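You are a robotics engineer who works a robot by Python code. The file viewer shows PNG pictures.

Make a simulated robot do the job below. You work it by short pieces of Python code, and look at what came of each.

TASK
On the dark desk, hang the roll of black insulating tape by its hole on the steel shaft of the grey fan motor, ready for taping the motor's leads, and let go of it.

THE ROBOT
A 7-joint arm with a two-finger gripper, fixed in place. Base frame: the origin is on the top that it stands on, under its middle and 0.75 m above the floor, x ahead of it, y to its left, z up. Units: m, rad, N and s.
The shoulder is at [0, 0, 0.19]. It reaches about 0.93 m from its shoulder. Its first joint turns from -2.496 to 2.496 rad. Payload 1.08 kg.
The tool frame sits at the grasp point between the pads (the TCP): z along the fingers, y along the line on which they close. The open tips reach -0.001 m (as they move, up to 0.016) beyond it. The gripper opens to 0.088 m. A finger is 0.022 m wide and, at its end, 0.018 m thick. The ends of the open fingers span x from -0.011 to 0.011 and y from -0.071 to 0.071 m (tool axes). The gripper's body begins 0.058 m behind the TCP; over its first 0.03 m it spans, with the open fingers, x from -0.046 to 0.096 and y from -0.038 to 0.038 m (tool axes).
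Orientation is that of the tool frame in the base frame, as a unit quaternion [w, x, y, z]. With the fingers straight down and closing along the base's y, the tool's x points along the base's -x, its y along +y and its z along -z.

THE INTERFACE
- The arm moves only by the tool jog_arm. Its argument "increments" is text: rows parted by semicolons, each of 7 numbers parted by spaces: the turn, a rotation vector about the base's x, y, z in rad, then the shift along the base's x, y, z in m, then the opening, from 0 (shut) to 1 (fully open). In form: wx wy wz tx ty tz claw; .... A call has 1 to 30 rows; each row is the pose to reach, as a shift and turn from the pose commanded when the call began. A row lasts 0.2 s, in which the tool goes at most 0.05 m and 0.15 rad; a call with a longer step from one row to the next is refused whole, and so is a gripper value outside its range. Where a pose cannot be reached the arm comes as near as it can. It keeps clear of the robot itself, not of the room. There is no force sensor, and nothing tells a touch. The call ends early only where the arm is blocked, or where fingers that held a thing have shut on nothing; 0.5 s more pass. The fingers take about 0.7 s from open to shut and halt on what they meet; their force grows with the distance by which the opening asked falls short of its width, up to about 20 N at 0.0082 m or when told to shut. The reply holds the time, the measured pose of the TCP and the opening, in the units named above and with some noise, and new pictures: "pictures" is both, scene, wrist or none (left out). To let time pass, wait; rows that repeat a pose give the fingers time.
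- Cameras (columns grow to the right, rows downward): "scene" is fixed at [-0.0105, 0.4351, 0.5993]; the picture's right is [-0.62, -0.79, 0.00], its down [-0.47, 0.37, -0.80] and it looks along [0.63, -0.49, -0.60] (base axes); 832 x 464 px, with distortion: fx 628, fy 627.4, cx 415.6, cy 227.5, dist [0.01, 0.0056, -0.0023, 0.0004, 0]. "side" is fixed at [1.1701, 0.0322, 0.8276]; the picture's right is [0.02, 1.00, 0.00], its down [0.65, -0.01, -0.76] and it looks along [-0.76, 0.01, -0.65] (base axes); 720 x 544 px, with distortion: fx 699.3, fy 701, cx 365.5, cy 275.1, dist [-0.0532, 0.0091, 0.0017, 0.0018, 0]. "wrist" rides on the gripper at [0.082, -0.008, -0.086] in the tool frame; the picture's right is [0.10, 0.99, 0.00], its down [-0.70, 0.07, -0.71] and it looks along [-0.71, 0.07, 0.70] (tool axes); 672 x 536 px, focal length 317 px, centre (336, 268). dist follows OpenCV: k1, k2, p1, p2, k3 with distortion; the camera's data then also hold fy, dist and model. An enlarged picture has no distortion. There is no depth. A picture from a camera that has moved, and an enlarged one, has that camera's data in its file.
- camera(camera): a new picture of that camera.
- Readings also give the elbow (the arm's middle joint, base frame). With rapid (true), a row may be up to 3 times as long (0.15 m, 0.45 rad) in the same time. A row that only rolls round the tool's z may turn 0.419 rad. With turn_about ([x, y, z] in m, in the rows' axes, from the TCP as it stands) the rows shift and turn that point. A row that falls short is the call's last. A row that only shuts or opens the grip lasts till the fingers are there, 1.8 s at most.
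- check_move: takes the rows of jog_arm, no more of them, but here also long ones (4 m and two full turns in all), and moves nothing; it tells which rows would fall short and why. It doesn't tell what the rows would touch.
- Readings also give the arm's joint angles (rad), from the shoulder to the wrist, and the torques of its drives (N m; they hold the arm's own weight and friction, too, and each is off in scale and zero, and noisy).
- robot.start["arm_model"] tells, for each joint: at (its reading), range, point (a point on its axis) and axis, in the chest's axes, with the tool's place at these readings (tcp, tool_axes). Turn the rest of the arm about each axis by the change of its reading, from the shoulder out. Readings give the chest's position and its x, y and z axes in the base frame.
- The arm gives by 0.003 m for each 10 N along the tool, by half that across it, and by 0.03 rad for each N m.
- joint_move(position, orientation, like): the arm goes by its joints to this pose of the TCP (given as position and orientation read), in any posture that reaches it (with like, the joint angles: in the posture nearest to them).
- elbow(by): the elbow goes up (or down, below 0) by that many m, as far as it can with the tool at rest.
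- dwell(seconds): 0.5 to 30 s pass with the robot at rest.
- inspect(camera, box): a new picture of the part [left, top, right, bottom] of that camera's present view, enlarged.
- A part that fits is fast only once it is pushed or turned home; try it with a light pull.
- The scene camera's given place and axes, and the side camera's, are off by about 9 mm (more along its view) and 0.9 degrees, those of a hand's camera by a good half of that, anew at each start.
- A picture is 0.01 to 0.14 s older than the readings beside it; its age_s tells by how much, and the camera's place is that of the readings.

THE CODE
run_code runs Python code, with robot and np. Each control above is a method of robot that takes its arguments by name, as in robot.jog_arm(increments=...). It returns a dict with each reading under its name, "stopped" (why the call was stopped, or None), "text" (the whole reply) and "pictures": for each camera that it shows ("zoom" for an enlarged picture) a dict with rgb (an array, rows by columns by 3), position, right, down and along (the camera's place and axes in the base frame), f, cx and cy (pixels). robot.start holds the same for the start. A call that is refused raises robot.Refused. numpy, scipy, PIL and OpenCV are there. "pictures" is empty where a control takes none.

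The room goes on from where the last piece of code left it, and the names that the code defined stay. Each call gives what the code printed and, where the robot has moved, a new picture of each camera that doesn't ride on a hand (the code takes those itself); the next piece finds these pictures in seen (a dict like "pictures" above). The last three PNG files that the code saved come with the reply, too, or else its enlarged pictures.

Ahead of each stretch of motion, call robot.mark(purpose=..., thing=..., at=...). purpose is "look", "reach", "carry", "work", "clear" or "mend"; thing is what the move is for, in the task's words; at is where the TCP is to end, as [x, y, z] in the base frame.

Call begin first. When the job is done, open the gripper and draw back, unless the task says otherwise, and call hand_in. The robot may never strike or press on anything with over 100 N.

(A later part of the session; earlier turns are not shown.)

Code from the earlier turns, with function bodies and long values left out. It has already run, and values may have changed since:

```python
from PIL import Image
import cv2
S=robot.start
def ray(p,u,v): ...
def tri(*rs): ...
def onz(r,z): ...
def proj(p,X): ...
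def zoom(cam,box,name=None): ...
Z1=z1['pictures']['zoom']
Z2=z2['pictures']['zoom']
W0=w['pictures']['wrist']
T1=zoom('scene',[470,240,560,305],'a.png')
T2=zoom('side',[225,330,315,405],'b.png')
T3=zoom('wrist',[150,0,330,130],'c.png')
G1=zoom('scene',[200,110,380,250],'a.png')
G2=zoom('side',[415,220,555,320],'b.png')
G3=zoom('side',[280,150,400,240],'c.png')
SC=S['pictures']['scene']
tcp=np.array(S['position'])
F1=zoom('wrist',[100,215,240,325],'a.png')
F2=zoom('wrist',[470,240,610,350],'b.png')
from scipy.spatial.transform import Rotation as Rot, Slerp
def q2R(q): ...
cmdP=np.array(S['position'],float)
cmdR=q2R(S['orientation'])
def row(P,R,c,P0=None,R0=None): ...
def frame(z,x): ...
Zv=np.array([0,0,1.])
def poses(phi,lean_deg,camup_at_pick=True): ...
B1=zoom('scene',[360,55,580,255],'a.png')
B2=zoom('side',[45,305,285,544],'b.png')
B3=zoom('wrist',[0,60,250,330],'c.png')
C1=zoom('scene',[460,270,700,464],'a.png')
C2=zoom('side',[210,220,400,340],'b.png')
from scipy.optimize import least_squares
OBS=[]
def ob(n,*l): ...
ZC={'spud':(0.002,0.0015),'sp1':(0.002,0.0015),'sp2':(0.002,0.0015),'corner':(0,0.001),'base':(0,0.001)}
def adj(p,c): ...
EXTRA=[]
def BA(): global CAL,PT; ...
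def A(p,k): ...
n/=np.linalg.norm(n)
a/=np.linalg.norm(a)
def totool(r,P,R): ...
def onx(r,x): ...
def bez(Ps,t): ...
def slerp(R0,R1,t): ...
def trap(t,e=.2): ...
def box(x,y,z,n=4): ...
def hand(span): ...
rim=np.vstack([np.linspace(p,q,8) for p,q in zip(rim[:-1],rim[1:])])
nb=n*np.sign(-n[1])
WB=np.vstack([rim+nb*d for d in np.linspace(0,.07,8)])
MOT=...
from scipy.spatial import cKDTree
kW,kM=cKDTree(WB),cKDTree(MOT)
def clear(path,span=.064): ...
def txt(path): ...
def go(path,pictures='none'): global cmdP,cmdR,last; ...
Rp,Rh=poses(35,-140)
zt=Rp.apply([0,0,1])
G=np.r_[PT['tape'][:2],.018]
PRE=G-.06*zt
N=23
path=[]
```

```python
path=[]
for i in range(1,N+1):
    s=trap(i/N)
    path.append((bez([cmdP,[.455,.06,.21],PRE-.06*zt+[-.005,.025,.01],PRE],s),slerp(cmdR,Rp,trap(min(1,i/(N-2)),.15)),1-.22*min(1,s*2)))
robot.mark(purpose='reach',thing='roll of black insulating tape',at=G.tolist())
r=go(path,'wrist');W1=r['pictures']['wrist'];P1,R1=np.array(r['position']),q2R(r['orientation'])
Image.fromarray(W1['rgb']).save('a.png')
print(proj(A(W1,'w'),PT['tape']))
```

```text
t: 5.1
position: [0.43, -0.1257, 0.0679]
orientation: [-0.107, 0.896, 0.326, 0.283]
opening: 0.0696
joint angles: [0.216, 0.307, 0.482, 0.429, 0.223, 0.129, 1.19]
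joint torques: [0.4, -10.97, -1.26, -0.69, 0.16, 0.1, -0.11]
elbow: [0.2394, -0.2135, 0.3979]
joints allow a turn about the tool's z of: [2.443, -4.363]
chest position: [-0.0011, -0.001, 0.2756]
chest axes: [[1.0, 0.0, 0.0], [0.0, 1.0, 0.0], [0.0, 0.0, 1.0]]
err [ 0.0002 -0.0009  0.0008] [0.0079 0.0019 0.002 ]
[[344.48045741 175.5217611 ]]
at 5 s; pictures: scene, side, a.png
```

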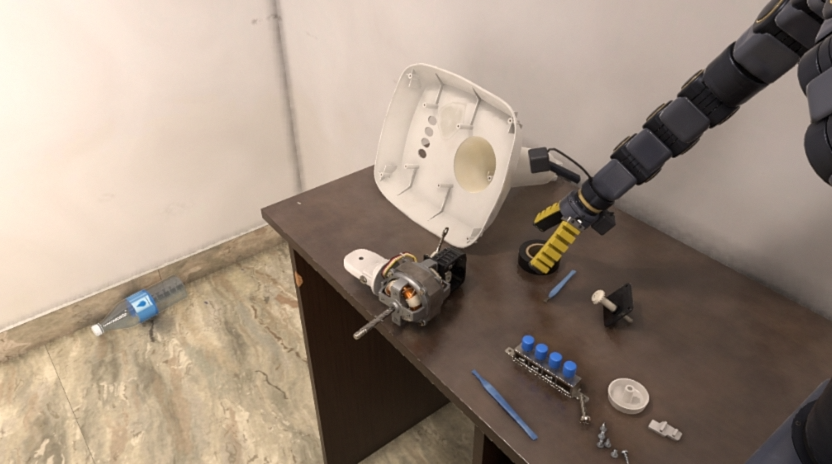

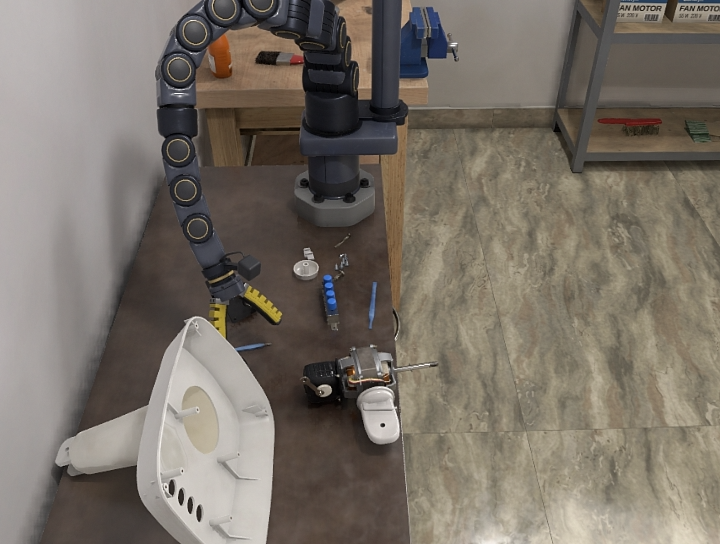

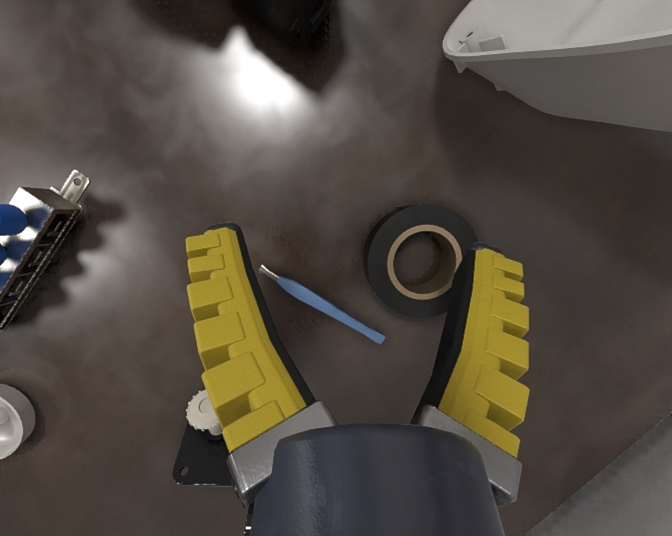

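```python
U1=zoom('wrist',[340,180,520,330],'a.png')
U2=zoom('scene',[490,190,620,300],'b.png')
U3=zoom('wrist',[170,200,400,420],'c.png')
print('tape now',onz(ray(A(W1,'w'),424,262),.019))
for nm in ('spud','swh','b_bot','btn'): print(nm,proj(A(W1,'w'),PT[nm]).round(1))
```

```text
tape now [ 0.45494863 -0.16474742  0.019     ]
spud [[255.5 257.9]]
swh [[ 69.4 170.4]]
b_bot [[464.9  19.9]]
btn [[-28.3 205.8]]
at 5 s; pictures: a.png, b.png, c.png
```

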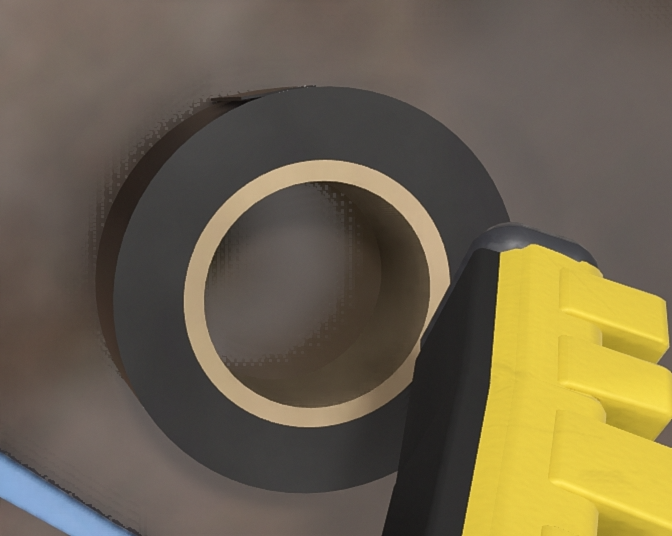

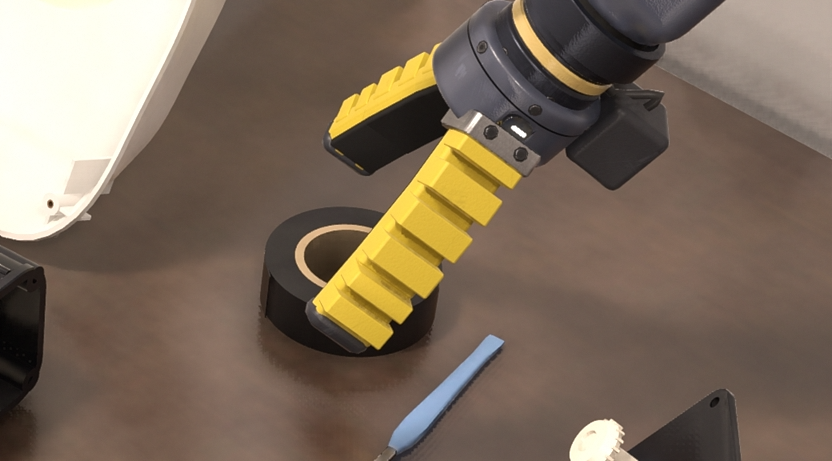

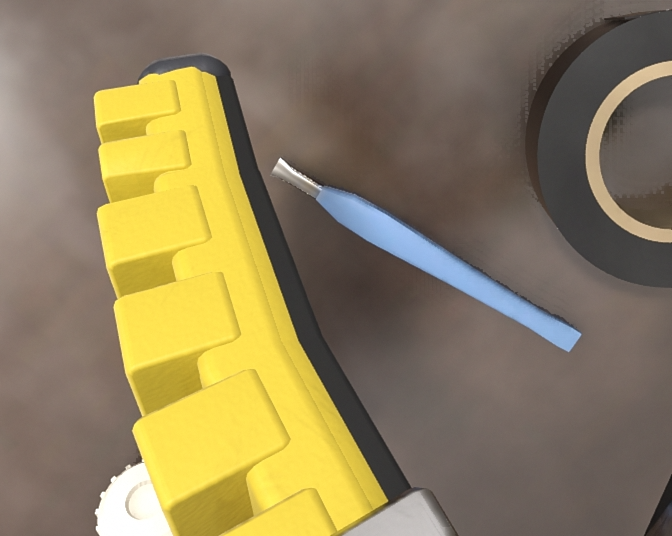

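```python
def ring(p,seed=None,show=None):
    im=p['rgb'].astype(int)
    m=((im[...,0]-im[...,2]>28)&(im[...,0]-im[...,2]<115)&(im[...,0]>140)&(im[...,2]>85)&(im[...,0]-im[...,1]>12)).astype(np.uint8)
    return m
m=ring(U1);nl,lab,st,_=cv2.connectedComponentsWithStats(m);k=lab[170,325]
cs,_=cv2.findContours((lab==k).astype(np.uint8),cv2.RETR_LIST,cv2.CHAIN_APPROX_NONE);pts=np.vstack(cs)[:,0]
rr=np.hypot(*(pts-[317,294]).T);o=pts[(rr>124)&~((pts[:,0]>405)&(pts[:,1]>260))];el=cv2.fitEllipse(o);print(el)
U4=zoom('wrist',[420,0,540,90],'a.png');U5=zoom('wrist',[20,150,140,240],'b.png')
print(onz(ray(A(U1,'w'),*el[0]),.019))
for p,uv in [(U3,(231,80)),(U3,(262,176)),(U3,(320,350)),(U3,(410,490))]:
    print(onx(totool(ray(A(p,'w'),*uv),P1,R1),.009).round(4))
for p,uv in [(U1,(499,252)),(U1,(490,385)),(U1,(463,535)),(U1,(470,252)),(U1,(416,365))]:
    print(onx(totool(ray(A(p,'w'),*uv),P1,R1),.009).round(4))
```

```text
((316.3099670410156, 292.9030456542969), (257.1966247558594, 273.551025390625), 42.99555587768555)
[ 0.45515748 -0.16492644  0.019     ]
[ 0.009  -0.0381 -0.0015]
[ 0.009  -0.0307 -0.0195]
[ 0.009  -0.0206 -0.0435]
[ 0.009  -0.0108 -0.0575]
[ 0.009   0.0448 -0.0013]
[ 0.009   0.0379 -0.0198]
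[ 0.009   0.0304 -0.0361]
[ 0.009   0.0416 -0.0017]
[ 0.009   0.0316 -0.0179]
at 5 s; pictures: a.png, b.png
```

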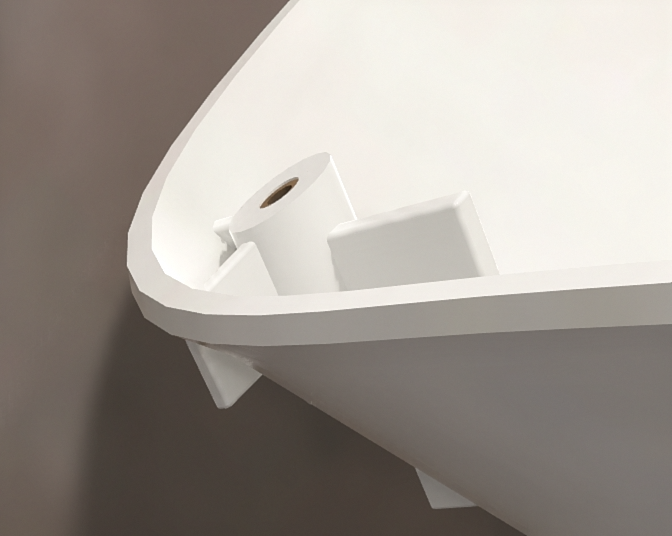

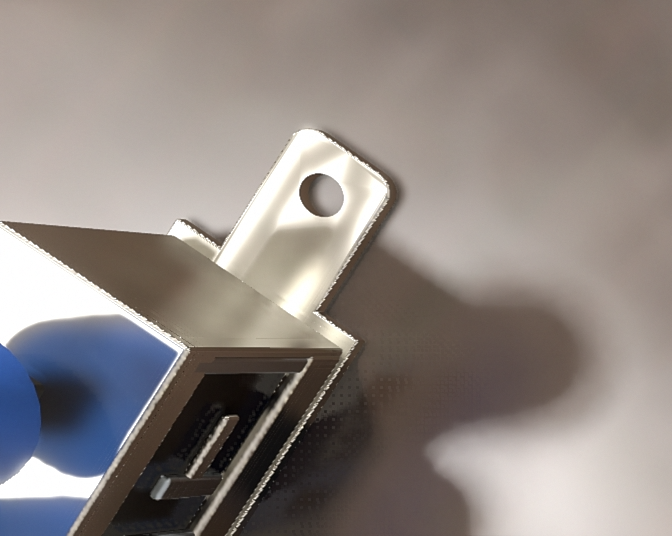

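```python
ob('b_bot',('w',U4,280,192,6));ob('swh',('w',U5,321,194,6));ob('spud',('w',U3,276,165,3))
ob('spud2',('w',U3,576,342,4),('sc',U2,497,339,2));ZC['spud2']=(.002,.0015)
ob('tape2',('w',U1,316.3,292.9,3),('sc',U2,351,257,4));ZC['tape2']=(.019,.001)
ob('ft1l',('sc',U2,334,331,5),('w',U3,188,60,8))
ob('ft1r',('sc',U2,343,157,7),('w',U1,527,232,12))
ob('padR',('w',F2,250,146,4));ob('padL',('w',F1,402,142,4))
def e1(C,P):
    l,r=R1.inv().apply(P['ft1l']-P1),R1.inv().apply(P['ft1r']-P1)
    out=[l[0]/.002,r[0]/.002,(l[1]+r[1])/.002,(l[2]-r[2])/.002]
    R0=q2R(S['orientation'])
    l,r=R0.inv().apply(P['padL']-tcp),R0.inv().apply(P['padR']-tcp)
    return out+[(l[0]-.009)/.002,(l[0]-r[0])/.0003,(l[1]+r[1])/.0006,(l[2]-r[2])/.0006]
EXTRA=[e1]
BA()
```

```text
sc [-0.001  -0.002  -0.0056  0.017  -0.0017  0.0057]
sd [-0.0015  0.001  -0.0072 -0.003   0.0048  0.0034]
w [-0.0053 -0.0001 -0.0015  0.0058 -0.0035 -0.0007]
tip [0.4684 0.1589 0.0365] [0.9 0.8 1.6] [(-0.5, -0.1), (0.2, 0.2), (-0.4, -0.3)]
root [0.4799 0.0918 0.0372] [1.  1.1 1.9] [(-0.2, -0.4), (-0.8, -0.1), (0.6, -0.2)]
hole [0.585  0.0699 0.0434] [1.1 0.8 1.4] [(0.1, -0.1), (0.2, 0.1), (-0.1, -0.1)]
tape [ 0.4541 -0.1065  0.0186] [1.  1.1 1.1] [(-0.3, 0.1), (-0.2, -0.2)]
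link [ 0.5286 -0.0389  0.0745] [1.2 1.1 1.4] [(-0.4, 0.2), (-0.4, -0.2)]
spud [ 0.3873 -0.1024  0.0018] [1.1 1.  1. ] [(-0.0, 0.1), (-0.4, -0.3), (-0.1, -0.3)]
swh [ 0.3535 -0.0004  0.0013] [1.1 0.7 1.1] [(0.6, 0.1), (-0.1, 0.1), (-0.0, -0.4)]
knob [ 0.2126 -0.0517  0.0222] [1.8 1.3 1.3] [(0.2, -0.1), (0.2, 0.1)]
sp1 [0.3575 0.0596 0.0016] [1.3 0.9 1.1] [(-0.0, -0.1), (0.0, -0.1)]
sp2 [0.2416 0.072  0.0018] [1.7 1.2 1.1] [(0.4, -0.2), (0.4, 0.2)]
btn [ 0.33   -0.0035  0.0396] [1.4 1.1 1.4] [(0.4, -0.2), (0.3, 0.2)]
b_top [ 0.5436 -0.1681  0.2005] [1.7 1.8 1.7] [(0.1, -0.1), (0.1, 0.1)]
b_bot [ 0.5427 -0.0971  0.0239] [1.  1.1 1.5] [(0.0, -0.4), (-0.3, 0.2), (-0.3, -0.1)]
b_p1 [ 0.6421 -0.1588  0.1562] [1.8 1.8 1.8] [(-0.2, 0.1), (-0.2, -0.1)]
b_p2 [ 0.6415 -0.1208  0.0625] [1.6 1.6 1.8] [(-0.1, 0.1), (-0.1, -0.1)]
b_p3 [ 0.7291 -0.1628  0.1576] [2.2 2.  2.1] [(0.8, -0.4), (0.4, 0.3)]
b_p4 [ 0.7294 -0.1218  0.0574] [1.8 1.7 1.8] [(-0.4, 0.1), (-0.2, -0.1), (-0.0, -0.1)]
b_far [ 0.7723 -0.1658  0.1947] [2.4 2.1 2.2] [(0.6, -0.3), (0.3, 0.2)]
b_farbot [ 0.7696 -0.0971  0.0321] [13.  10.1 10.1] [(-0.0, 0.2), (-0.1, 0.1)]
corner [ 8.479e-01  9.860e-02 -1.000e-04] [4.2 2.1 1. ] [(0.4, -0.1), (0.3, 0.1)]
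base [ 0.0739 -0.0025  0.    ] [4.2 2.  1. ] [(0.6, 0.0)]
ftl [0.5202 0.2691 0.2108] [1.6 1.8 2.5] [(-0.4, 1.8), (0.1, -0.8), (-1.3, 0.9)]
ftr [0.5202 0.1289 0.2106] [1.6 1.8 2.4] [(-0.1, 0.4), (-1.5, -0.6), (0.7, 1.0)]
spud2 [ 0.4062 -0.1874  0.002 ] [1.2 1.6 1.2] [(0.0, 0.1), (-0.1, 0.0)]
tape2 [ 0.4552 -0.1634  0.0193] [0.9 1.4 1. ] [(0.1, -0.1), (0.5, 0.8)]
ft1l [ 0.4029 -0.0834  0.0608] [1.9 2.  2.2] [(-3.3, 0.6), (-0.3, 1.8)]
ft1r [ 0.4692 -0.1613  0.0599] [2.4 2.5 2.9] [(-1.6, -0.7), (-1.3, 1.3)]
padR [0.5129 0.2585 0.216 ] [2.2 1.9 3.2] [(0.2, -0.1)]
padL [0.5128 0.1391 0.216 ] [2.2 1.8 3.2] [(0.1, 0.1)]
at 5 s; pictures: none, as the robot has not moved
```

```python
for p,uv in [(U3,(231,80)),(U3,(262,176)),(U3,(216,76)),(U3,(240,172)),(U3,(297,340)),(U1,(499,252)),(U1,(490,385)),(U3,(195,55)),(U1,(512,223))]:
    print(uv,[onx(totool(ray(A(p,'w'),*uv),P1,R1),x).round(4) for x in (.009,-.009)])
print(R1.inv().apply(PT['ft1l']-P1),R1.inv().apply(PT['ft1r']-P1))
# tip cap corners of near finger from scene camera, on plane y_tool=-0.046
for uv in [(310,305),(308,318),(355,352),(366,350)]:
    o,d=totool(ray(A(U2,'sc'),*uv),P1,R1);print(uv,[(o+d*(y-o[1])/d[1]).round(4) for y in (-.044,-.052)])
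WB+=np.array([-.0012,-.004,0]);kW=cKDTree(WB)
_h=hand
def hand(span):
    cb=Rot.from_euler('y',-45,degrees=True).apply(box((-.016,.016),(-.016,.016),(-.03,.002)))+[.082,-.01,-.086]
    return np.vstack([_h(span),cb])
fw=np.array([zt[0],zt[1],0]);fw/=np.linalg.norm(fw)
G=np.r_[PT['tape2'][:2],.015]+.002*fw
N=11;path=[(bez([cmdP,G-.008*fw+[0,0,.052],G-.006*fw+[0,0,.03],G],trap(i/N,.25)),Rp,.80) for i in range(1,N+1)]
clear(path,.06)
print([round(float(Rp.inv().apply(p[0]-G)[1]),4) for p in path])
print(robot.check_move(increments=txt(path))['text'])
```

```text
(231, 80) [array([ 0.009 , -0.0398, -0.0003]), array([-0.009 , -0.0461,  0.0213])]
(262, 176) [array([ 0.009 , -0.0322, -0.0187]), array([-0.009 , -0.0366, -0.0016])]
(216, 76) [array([ 0.009 , -0.0421,  0.0003]), array([-0.009 , -0.0489,  0.0221])]
(240, 172) [array([ 0.009 , -0.0351, -0.0183]), array([-0.009 , -0.0402, -0.0011])]
(297, 340) [array([ 0.009 , -0.0244, -0.0421]), array([-0.009 , -0.0269, -0.0309])]
(499, 252) [array([ 0.009 ,  0.0445, -0.    ]), array([-0.009 ,  0.0593,  0.0217])]
(490, 385) [array([ 0.009 ,  0.0375, -0.0189]), array([-0.009 ,  0.0506, -0.0018])]
(195, 55) [array([ 0.009 , -0.0461,  0.0047]), array([-0.009 , -0.0539,  0.0277])]
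(512, 223) [array([0.009 , 0.0476, 0.0049]), array([-0.009 ,  0.0632,  0.0279])]
[ 0.00103558 -0.04980962  0.00984366] [0.00136832 0.05258853 0.01023442]
(310, 305) [array([ 0.0077, -0.044 ,  0.0062]), array([ 0.0115, -0.052 ,  0.0011])]
(308, 318) [array([ 0.0047, -0.044 ,  0.0106]), array([ 0.0085, -0.052 ,  0.0056])]
(355, 352) [array([-0.0153, -0.044 ,  0.0107]), array([-0.0112, -0.052 ,  0.0056])]
(366, 350) [array([-0.0172, -0.044 ,  0.0077]), array([-0.0131, -0.052 ,  0.0026])]
[ 0.431 -0.128  0.067] 0.8 white 0.028 motor 0.069 zmin 0.054
[ 0.435 -0.135  0.067] 0.8 white 0.025 motor 0.071 zmin 0.054
[ 0.44  -0.145  0.065] 0.8 white 0.020 motor 0.074 zmin 0.052
[ 0.445 -0.153  0.061] 0.8 white 0.015 motor 0.076 zmin 0.048
[ 0.448 -0.159  0.055] 0.8 white 0.015 motor 0.078 zmin 0.043
[ 0.451 -0.162  0.049] 0.8 white 0.019 motor 0.079 zmin 0.036
[ 0.453 -0.164  0.041] 0.8 white 0.021 motor 0.079 zmin 0.028
[ 0.454 -0.164  0.032] 0.8 white 0.018 motor 0.078 zmin 0.019
[ 0.456 -0.163  0.023] 0.8 white 0.015 motor 0.076 zmin 0.010
[ 0.456 -0.162  0.017] 0.8 white 0.014 motor 0.075 zmin 0.004
[ 0.457 -0.162  0.015] 0.8 white 0.014 motor 0.075 zmin 0.002
[-0.0429, -0.0347, -0.0237, -0.0145, -0.0081, -0.0039, -0.0015, -0.0004, -0.0, -0.0, 0.0]
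every row is in reach
at 5 s; pictures: scene, side
```

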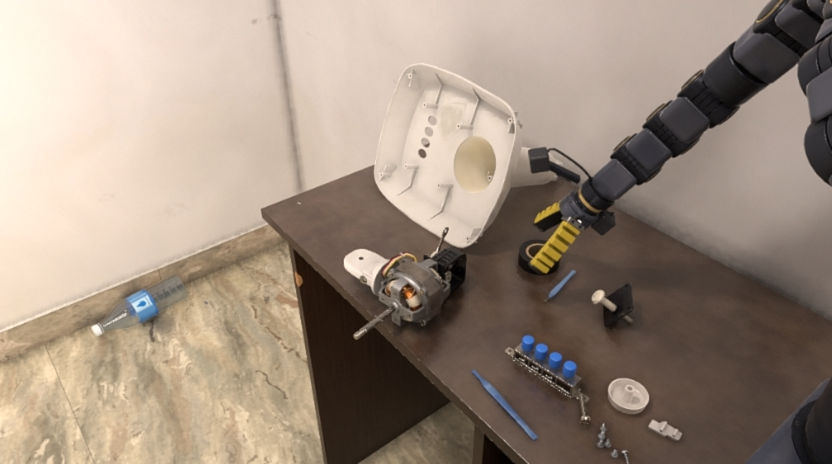

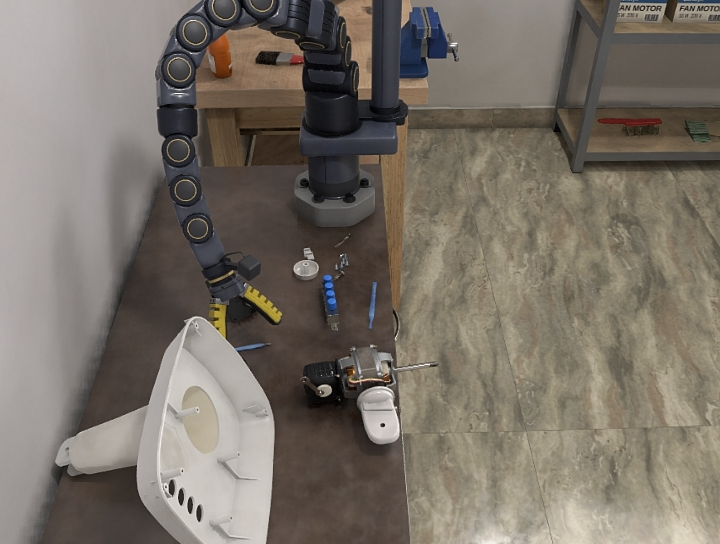

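```python
G[2]=.0145
N=10;path=[(bez([cmdP,G-.010*fw+[0,0,.052],G-.008*fw+[0,0,.03],G],trap(i/N,.25)),Rp,.78) for i in range(1,N+1)]
robot.mark(purpose='reach',thing='roll of black insulating tape',at=G.tolist())
r=go(path,'wrist');W2=r['pictures']['wrist'];P2,R2=np.array(r['position']),q2R(r['orientation'])
Image.fromarray(W2['rgb']).save('a.png')
print(proj(A(W2,'w'),PT['tape2']))
V2=zoom('scene',[490,190,620,300],'b.png')
```

```text
t: 7.5
position: [0.4574, -0.1639, 0.0146]
orientation: [-0.107, 0.896, 0.326, 0.283]
opening: 0.0696
joint angles: [0.028, 0.405, 0.527, 0.309, 0.475, 0.229, 1.011]
joint torques: [0.09, -10.97, -1.19, -1.47, 0.31, 0.2, 0.0]
elbow: [0.2741, -0.2002, 0.3456]
joints allow a turn about the tool's z of: [2.269, -4.014]
chest position: [-0.0011, -0.001, 0.2756]
chest axes: [[1.0, 0.0, 0.0], [0.0, 1.0, 0.0], [0.0, 0.0, 1.0]]
err [ 0.0007 -0.0018  0.0001] [0.0079 0.0019 0.002 ]
[[352.37478899 266.35462883]]
at 8 s; pictures: scene, side, a.png, b.png
```

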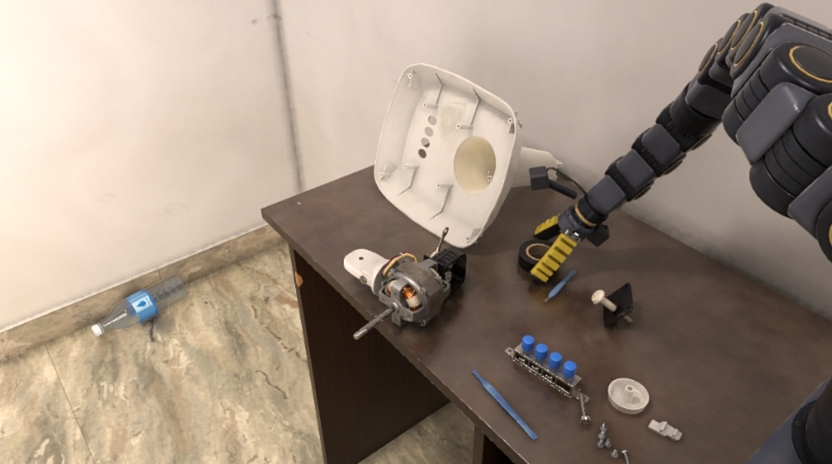

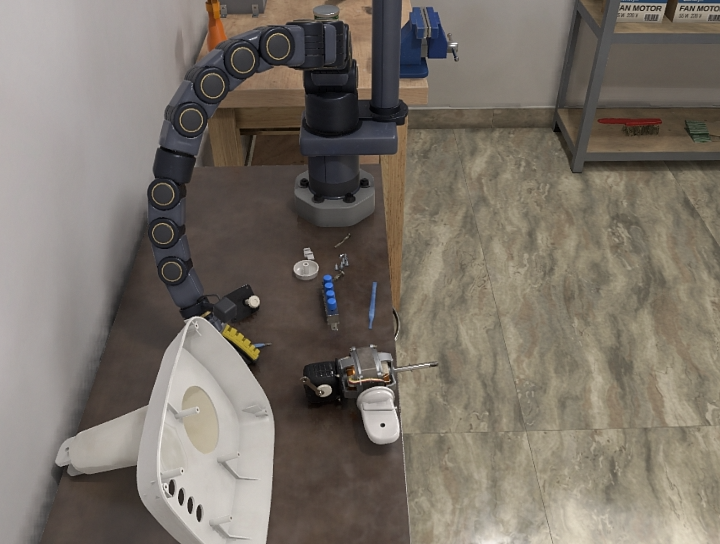

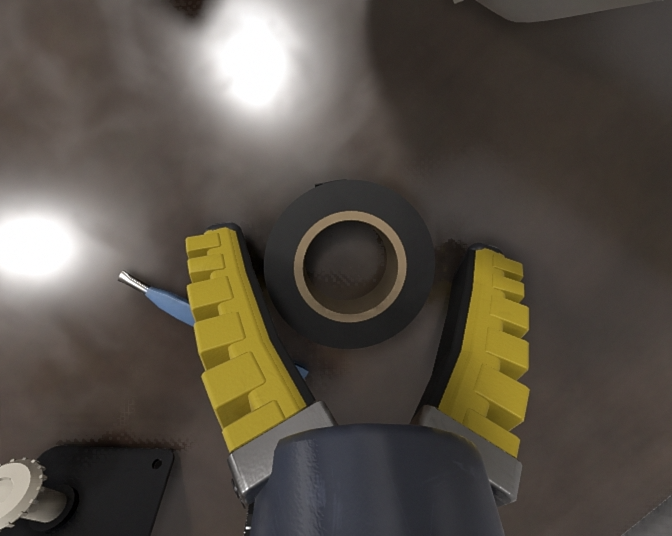

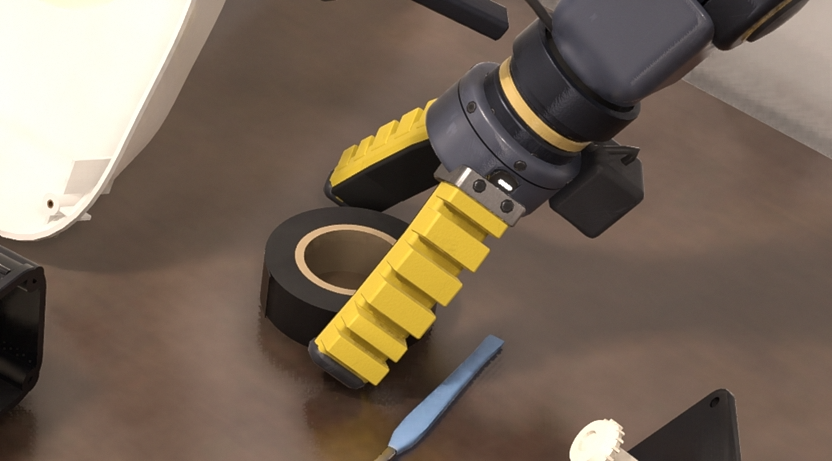

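```python
r=go([(cmdP,cmdR,0.0)],'wrist');W3=r['pictures']['wrist'];P3,R3=np.array(r['position']),q2R(r['orientation'])
Image.fromarray(W3['rgb']).save('a.png')
V3=zoom('scene',[490,190,620,300],'b.png')
X3=zoom('wrist',[220,160,490,375],'c.png')
```

```text
t: 8.6
position: [0.4565, -0.1644, 0.0153]
orientation: [-0.104, 0.896, 0.326, 0.283]
opening: 0.0577
joint angles: [0.031, 0.403, 0.527, 0.311, 0.471, 0.227, 1.012]
joint torques: [0.63, -9.49, -0.93, -1.66, 0.29, 0.17, -0.03]
elbow: [0.2754, -0.202, 0.3467]
joints allow a turn about the tool's z of: [2.269, -4.014]
chest position: [-0.0011, -0.001, 0.2756]
chest axes: [[1.0, 0.0, 0.0], [0.0, 1.0, 0.0], [0.0, 0.0, 1.0]]
err [-0.0002 -0.0023  0.0008] [ 0.0025 -0.0001  0.0004]
at 9 s; pictures: scene, side, a.png, b.png, c.png
```

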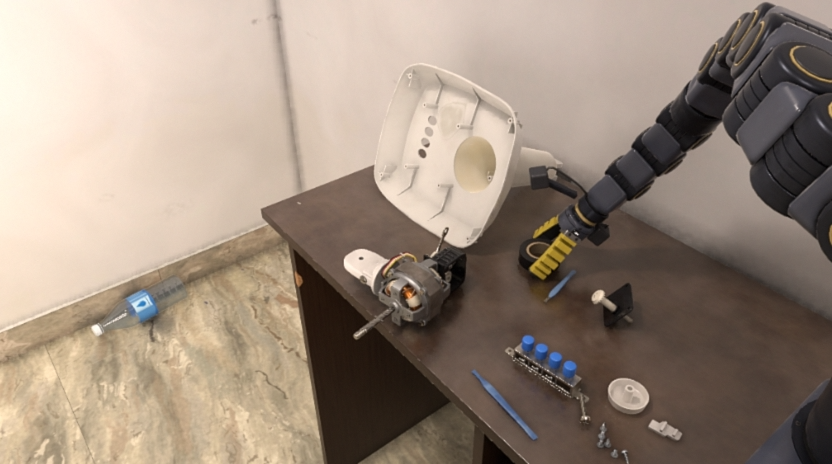

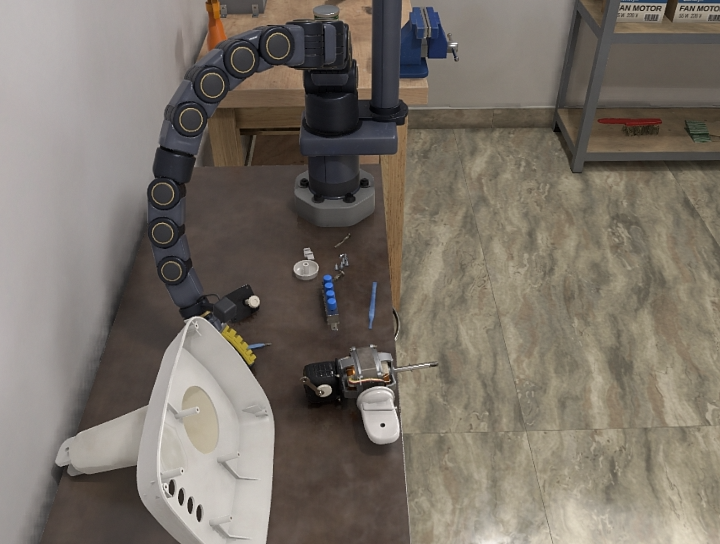

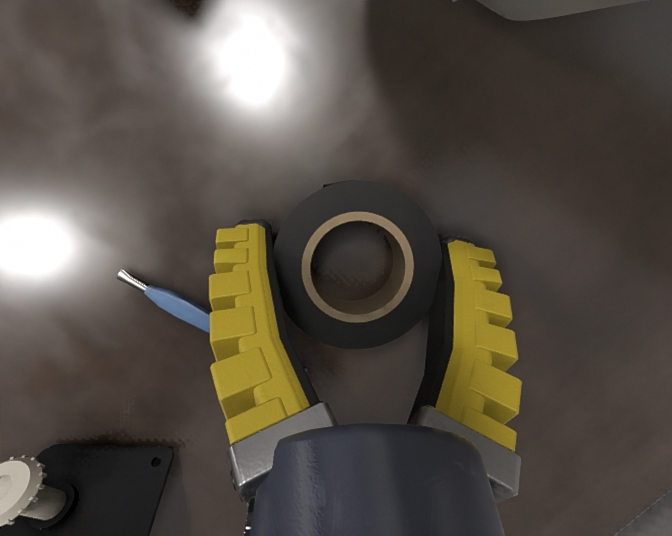

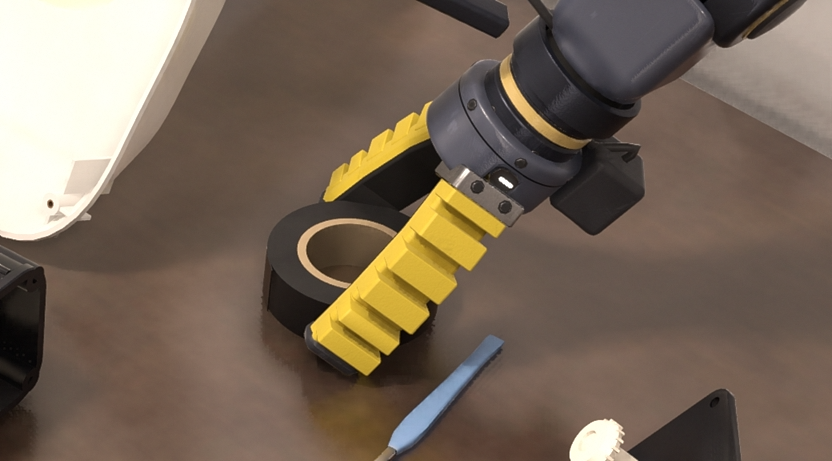

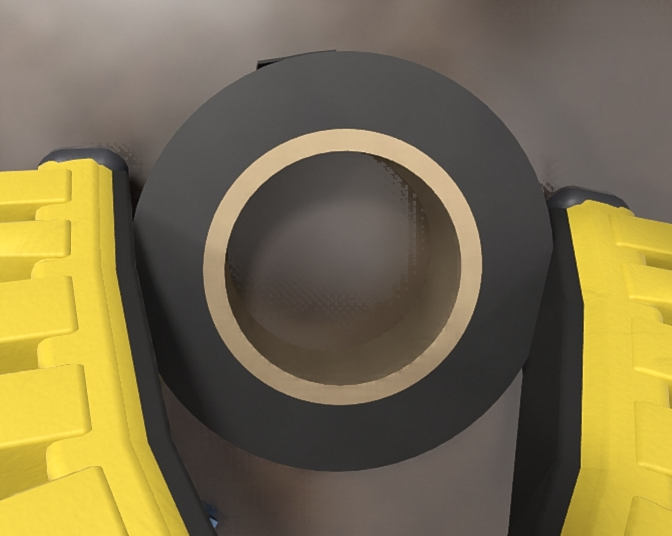

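```python
a=PT['tip']-PT['root'];a[2]=0;a/=np.linalg.norm(a)
_,Rh=poses(35,-140)
tp=np.array([[.031*np.cos(k),.031*np.sin(k),z] for k in np.linspace(0,6.28,16) for z in (-.0145,.0045)])-.002*fw
TPt=Rp.inv().apply(tp);_h2=hand
def hand(span): return np.vstack([_h2(span),TPt])
PI=PT['tip']+.035*a-.002*Zv
cps=[cmdP,cmdP+[-.035,0,.13],[.38,-.05,.17],[.43,.16,.20],PI+.025*a+[0,0,.07],PI]
ts=np.linspace(0,1,400);cur=np.array([bez(cps,t) for t in ts]);Ls=np.r_[0,np.cumsum(np.linalg.norm(np.diff(cur,axis=0),axis=1))];print(Ls[-1]);Ls/=Ls[-1]
def carry(s): return (bez(cps,np.interp(s,Ls,ts)),slerp(Rp,Rh,trap(float(np.clip((s-.1)/.78,0,1)),.15)),0.)
full=[carry(trap(i/26,.18)) for i in range(1,27)]
clear(full,.052);print(robot.check_move(increments=txt(full))['text'])
```

```text
0.5173238170240368
[ 0.456 -0.162  0.017] 0.0 white 0.014 motor 0.078 zmin 0.003
[ 0.454 -0.162  0.024] 0.0 white 0.017 motor 0.079 zmin 0.010
[ 0.45  -0.161  0.037] 0.0 white 0.020 motor 0.080 zmin 0.022
[ 0.445 -0.157  0.054] 0.0 white 0.020 motor 0.080 zmin 0.039
[ 0.438 -0.149  0.074] 0.0 white 0.026 motor 0.079 zmin 0.060
[ 0.431 -0.136  0.094] 0.0 white 0.032 motor 0.071 zmin 0.078
[ 0.425 -0.12   0.11 ] 0.0 white 0.036 motor 0.062 zmin 0.091
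[ 0.421 -0.1    0.124] 0.0 white 0.041 motor 0.054 zmin 0.102
[ 0.417 -0.078  0.134] 0.0 white 0.057 motor 0.051 zmin 0.110
[ 0.416 -0.056  0.143] 0.0 white 0.071 motor 0.052 zmin 0.116
[ 0.415 -0.032  0.149] 0.0 white 0.091 motor 0.048 zmin 0.121
[ 0.415 -0.008  0.153] 0.0 white 0.114 motor 0.047 zmin 0.123
[0.417 0.016 0.155] 0.0 white 0.137 motor 0.048 zmin 0.124
[0.419 0.04  0.156] 0.0 white 0.161 motor 0.048 zmin 0.124
[0.422 0.064 0.155] 0.0 white 0.185 motor 0.046 zmin 0.123
[0.426 0.088 0.152] 0.0 white 0.208 motor 0.042 zmin 0.120
[0.43  0.111 0.147] 0.0 white 0.230 motor 0.038 zmin 0.115
[0.435 0.133 0.139] 0.0 white 0.247 motor 0.041 zmin 0.108
[0.44  0.155 0.128] 0.0 white 0.261 motor 0.051 zmin 0.096
[0.446 0.173 0.114] 0.0 white 0.273 motor 0.050 zmin 0.075
[0.452 0.188 0.096] 0.0 white 0.281 motor 0.034 zmin 0.054
[0.457 0.196 0.075] 0.0 white 0.284 motor 0.024 zmin 0.033
[0.46  0.198 0.057] 0.0 white 0.283 motor 0.025 zmin 0.015
[0.462 0.196 0.044] 0.0 white 0.281 motor 0.031 zmin 0.003
[0.462 0.194 0.037] 0.0 white 0.279 motor 0.035 zmin -0.005
[0.463 0.193 0.035] 0.0 white 0.278 motor 0.034 zmin -0.007
every row is in reach
at 9 s; pictures: scene, side
```

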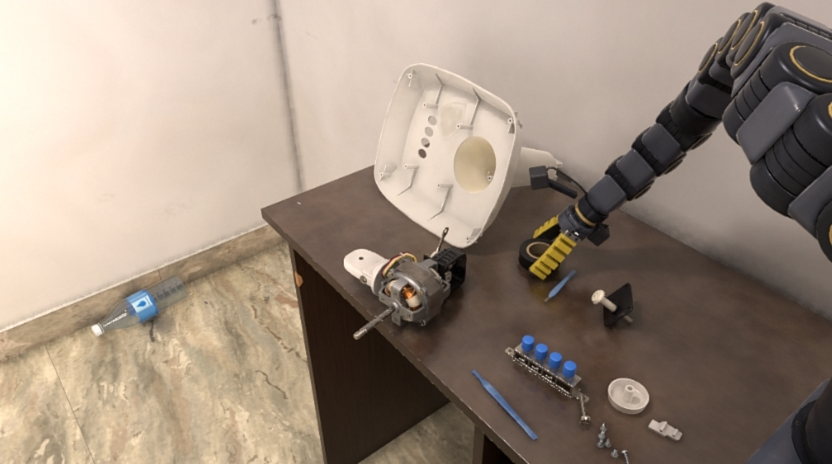

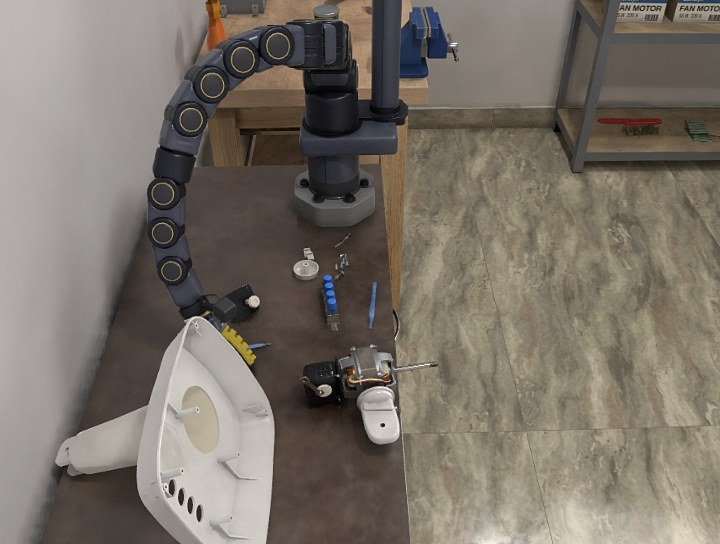

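```python
HANG=PT['root']+.036*a-.0145*Zv
robot.mark(purpose='carry',thing='roll of black insulating tape',at=HANG.tolist())
s1=.16
r=go([carry(s1*trap(i/6,.3)) for i in range(1,7)],'wrist');W4=r['pictures']['wrist']
Image.fromarray(W4['rgb']).save('a.png')
def ringscore(W):
    g=W['rgb'].astype(float);rb=g[...,0]-g[...,2];k=np.linspace(0,6.28,36)
    f=lambda R:rb[(267+R*np.sin(k)).round().astype(int),(357.5+R*np.cos(k)).round().astype(int)]
    return np.mean(f(51)-f(66)>12)
print(ringscore(W3),ringscore(W4))
if r['stopped'] is None and r['opening']>.055 and ringscore(W4)>.8:
    r=go([carry(s1+(1-s1)*trap(i/22,.18)) for i in range(1,23)],'wrist');W5=r['pictures']['wrist'];P5,R5=np.array(r['position']),q2R(r['orientation'])
    Image.fromarray(W5['rgb']).save('b.png')
```

```text
t: 10.1
position: [0.4322, -0.14, 0.089]
orientation: [-0.092, 0.897, 0.339, 0.268]
opening: 0.0577
joint angles: [0.297, 0.295, 0.382, 0.431, 0.298, 0.141, 1.215]
joint torques: [0.18, -11.41, -0.35, -1.13, 0.25, 0.28, -0.09]
elbow: [0.2479, -0.213, 0.4231]
joints allow a turn about the tool's z of: [2.269, -4.538]
chest position: [-0.0011, -0.001, 0.2756]
chest axes: [[1.0, 0.0, 0.0], [0.0, 1.0, 0.0], [0.0, 0.0, 1.0]]
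err [-0.0005 -0.0002 -0.0001] [-0.0009  0.0038  0.0004]
1.0 1.0
t: 14.9
position: [0.4624, 0.1901, 0.0343]
orientation: [0.352, 0.57, 0.68, -0.298]
opening: 0.0577
joint angles: [-0.578, 0.59, -0.119, 0.052, -0.778, 0.602, 2.29]
joint torques: [0.94, -14.47, -0.41, -3.03, -0.58, 0.54, -0.04]
elbow: [0.3025, 0.2718, 0.2634]
joints allow a turn about the tool's z of: [0.698, -5.236]
chest position: [-0.0011, -0.001, 0.2756]
chest axes: [[1.0, 0.0, 0.0], [0.0, 1.0, 0.0], [0.0, 0.0, 1.0]]
err [-0.0001 -0.0033 -0.0002] [0.0005 0.0042 0.0039]
at 15 s; pictures: scene, side, a.png, b.png
```

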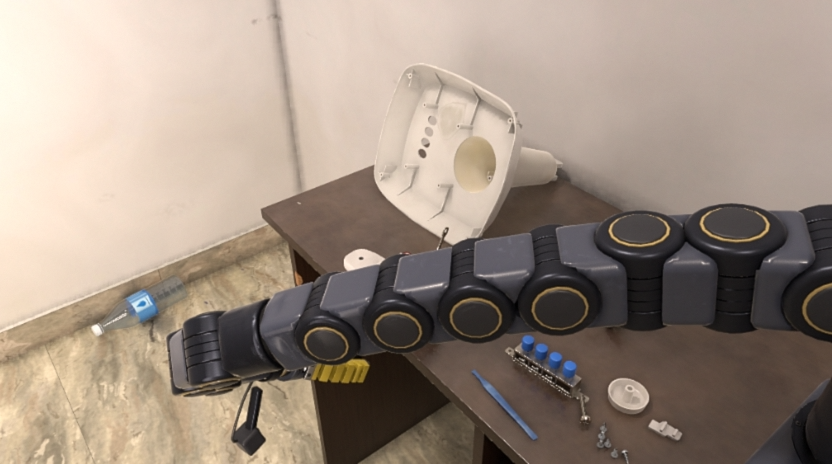

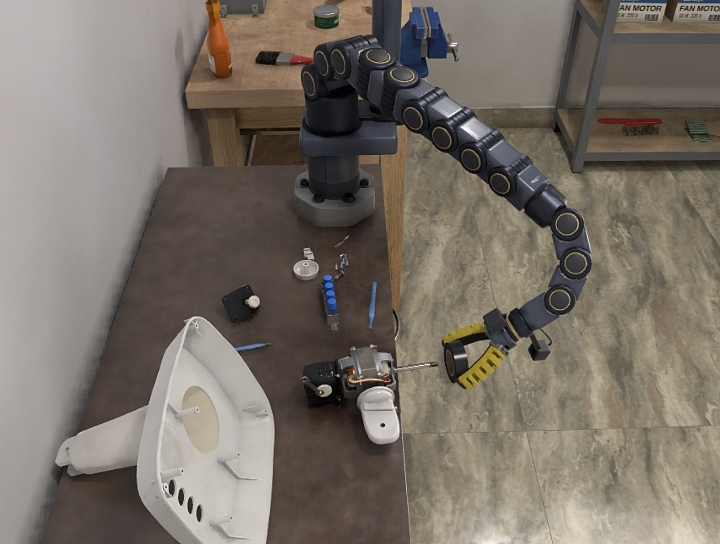

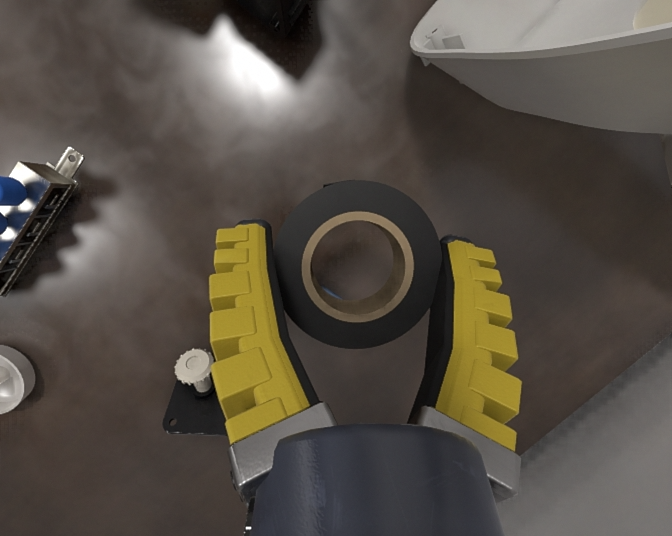

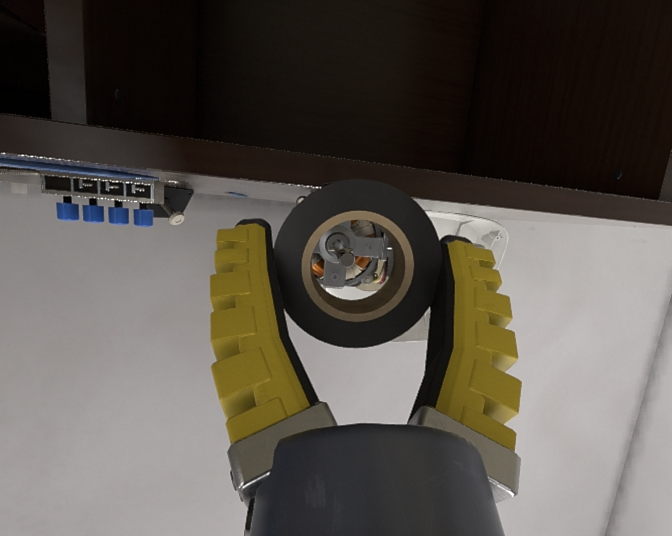

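```python
X5=zoom('wrist',[285,205,430,325],'a.png');Y5=zoom('side',[380,315,500,405],'b.png')
print(proj(A(X5,'w'),[PT['tip'],PT['root']]),proj(A(Y5,'sd'),[PT['tip'],PT['root']]))
# tape in tool frame, from the grasp picture
c3=onz(ray(A(X3,'w'),343,266.5),.019);ct=R3.inv().apply(c3-P3);nt=R3.inv().apply(-Zv);print(c3,ct,nt)
rear=P5+R5.apply(ct);front=rear+.019*R5.apply(nt);b=np.cross(a,Zv)
for X in (rear,front): print(((X-PT['tip'])@np.c_[a,b,Zv]).round(4),proj(A(X5,'w'),X),proj(A(Y5,'sd'),X))
for uv1,uv2 in [((287,15),(588,196)),((312,123),(595,219))]:
    X,e=tri(ray(A(T3,'w'),*uv1),ray(A(Z2,'sd'),*uv2));print('pin',((X-PT['root'])@np.c_[a,b,Zv]).round(4),e)
print('len',(PT['tip']-PT['root'])@a,'thread',(onz(ray(A(T3,'w'),450,56),.037)-PT['root'])@a)
print('edge',onz(ray(A(T3,'w'),262,120),0),onz(ray(A(T3,'w'),250,10),0))
```

```text
[[285.85867901 239.18335767]
 [246.04737028 180.44996329]] [[347.7025548  294.19272973]
 [ 85.15660104 331.90930628]]
[ 0.45813004 -0.16694268  0.019     ] [ 0.00181403  0.00298858 -0.00325422] [-0.57494572  0.00185201  0.81818945]
[ 0.0355  0.0023 -0.0019] [[354.00364887 280.69699609]] [[484.69248026 285.4755334 ]]
[ 0.0165  0.0024 -0.0018] [[327.98888331 246.78446345]] [[412.72051329 296.64312074]]
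pin [ 0.0258 -0.0072 -0.0007] [np.float64(0.00014622250849447878), np.float64(0.0001462225084945843)]
pin [ 0.0256  0.0075 -0.0002] [np.float64(0.00032195738112905507), np.float64(0.0003219573811290447)]
len 0.06809090237524512 thread 0.05251542614932191
edge [0.48998398 0.09932202 0.        ] [0.47260911 0.09970666 0.        ]
at 15 s; pictures: a.png, b.png
```

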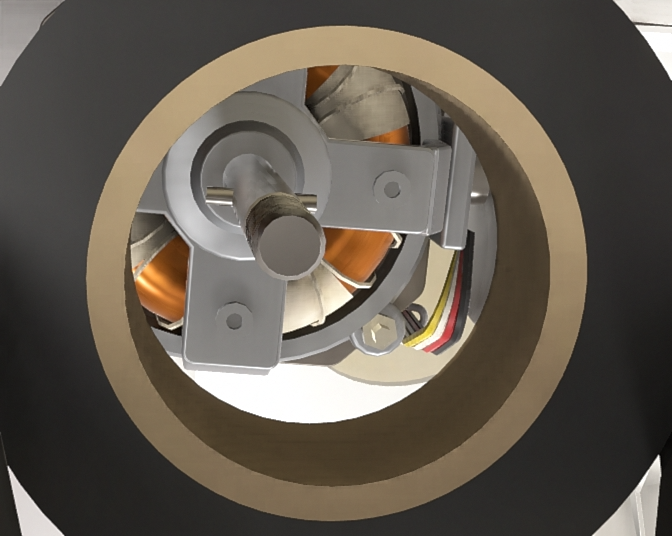

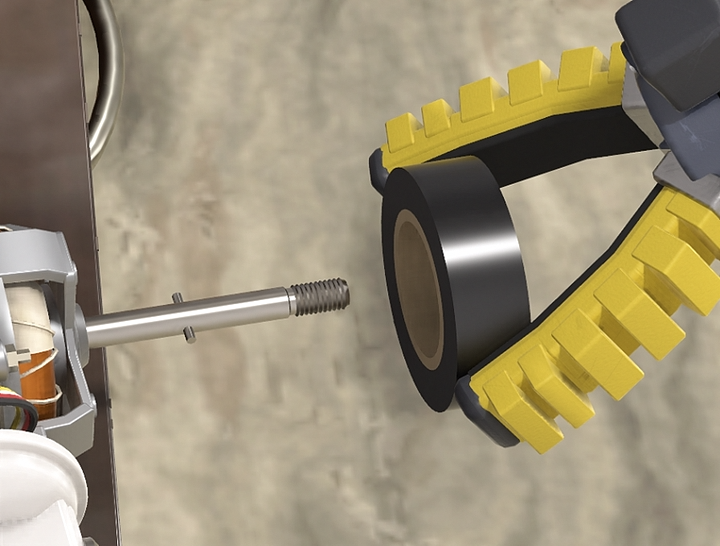

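```python
def onplane(r,X,n): return r[0]+r[1]*((X-r[0])@n)/(r[1]@n)
M=np.c_[a,b,Zv];Xa=A(X5,'w');Ya=A(Y5,'sd')
tip5,e=tri(ray(Xa,289,246),ray(Ya,348,292));print('tip',((tip5-PT['root'])@M).round(4),e)
pin5,e=tri(ray(Xa,262,199),ray(Ya,184,317));print('pin',((pin5-PT['root'])@M).round(4),e)
fr5,e=tri(ray(Xa,315,239),ray(Ya,419,290));print('front',((fr5-PT['root'])@M).round(4),e)
re5=onplane(ray(Xa,337,273),fr5+.019*a,a);print('rear',((re5-PT['root'])@M).round(4))
for uv in [(125,275),(550,275),(338,65),(334,486)]: print(((onplane(ray(Xa,*uv),re5,a)-PT['root'])@M).round(4))
for uv in [(130,240),(497,240),(312,423)]: print('f',((onplane(ray(Xa,*uv),fr5,a)-PT['root'])@M).round(4))
print('shaft dia',np.linalg.norm(onplane(ray(Ya,239,294),pin5,Ya['along'])-onplane(ray(Ya,244,325),pin5,Ya['along'])))
print('tcp',((P5-PT['root'])@M).round(4),'cmd',((cmdP-PT['root'])@M).round(4))
print(X5['position']-W5['position'])
```

```text
tip [0.068  0.0003 0.0002] [np.float64(0.00018478670767802755), np.float64(0.00018478670767803056)]
pin [0.0254 0.0004 0.0001] [np.float64(0.0002666006321172619), np.float64(0.00026660063211715563)]
front [ 0.0869  0.0005 -0.0032] [np.float64(0.00040019088238010537), np.float64(0.0004001908823802166)]
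rear [ 0.1059  0.0005 -0.0034]
[ 0.1059 -0.0165 -0.0019]
[ 0.1059  0.018  -0.0046]
[ 0.1059 -0.0011 -0.02  ]
[0.1059 0.002  0.0145]
f [ 0.0869 -0.0165 -0.002 ]
f [ 0.0869  0.0181 -0.0047]
f [0.0869 0.0022 0.0144]
shaft dia 0.00788394073912535
tcp [ 0.0999 -0.0007 -0.0029] cmd [ 0.1031  0.     -0.0027]
[0. 0. 0.]
at 15 s; pictures: none, as the robot has not moved
```

```python
HANG=cmdP-.067*a-.0094*Zv
N=10;path=[(bez([cmdP,cmdP-.04*a,HANG+.002*a+.008*Zv,HANG],trap(i/N,.25)),Rh,0.) for i in range(1,N+1)]
ck=robot.check_move(increments=txt(path));print(ck['text'])
if 'every row' in ck['text']:
    robot.mark(purpose='carry',thing='roll of black insulating tape',at=HANG.tolist())
    r=go(path,'wrist');W6=r['pictures']['wrist'];P6,R6=np.array(r['position']),q2R(r['orientation'])
    Image.fromarray(W6['rgb']).save('c.png')
    X6=zoom('wrist',[270,205,450,350],'a.png');Y6=zoom('side',[370,315,490,405],'b.png')
    print('tcp',((P6-PT['root'])@M).round(4))
```

```text
every row is in reach
t: 17.1
position: [0.4736, 0.1269, 0.0247]
orientation: [0.352, 0.571, 0.679, -0.298]
opening: 0.0577
joint angles: [-0.625, 0.543, -0.01, 0.15, -0.817, 0.504, 2.358]
joint torques: [0.37, -14.99, -0.06, -1.97, -0.56, 0.58, -0.07]
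elbow: [0.3248, 0.2403, 0.283]
joints allow a turn about the tool's z of: [1.047, -5.411]
chest position: [-0.0011, -0.001, 0.2756]
chest axes: [[1.0, 0.0, 0.0], [0.0, 1.0, 0.0], [0.0, 0.0, 1.0]]
err [-0.0002 -0.0004 -0.0004] [0.0007 0.0029 0.0014]
tcp [ 0.0357 -0.0003 -0.0125]
at 17 s; pictures: scene, side, c.png, a.png, b.png
```

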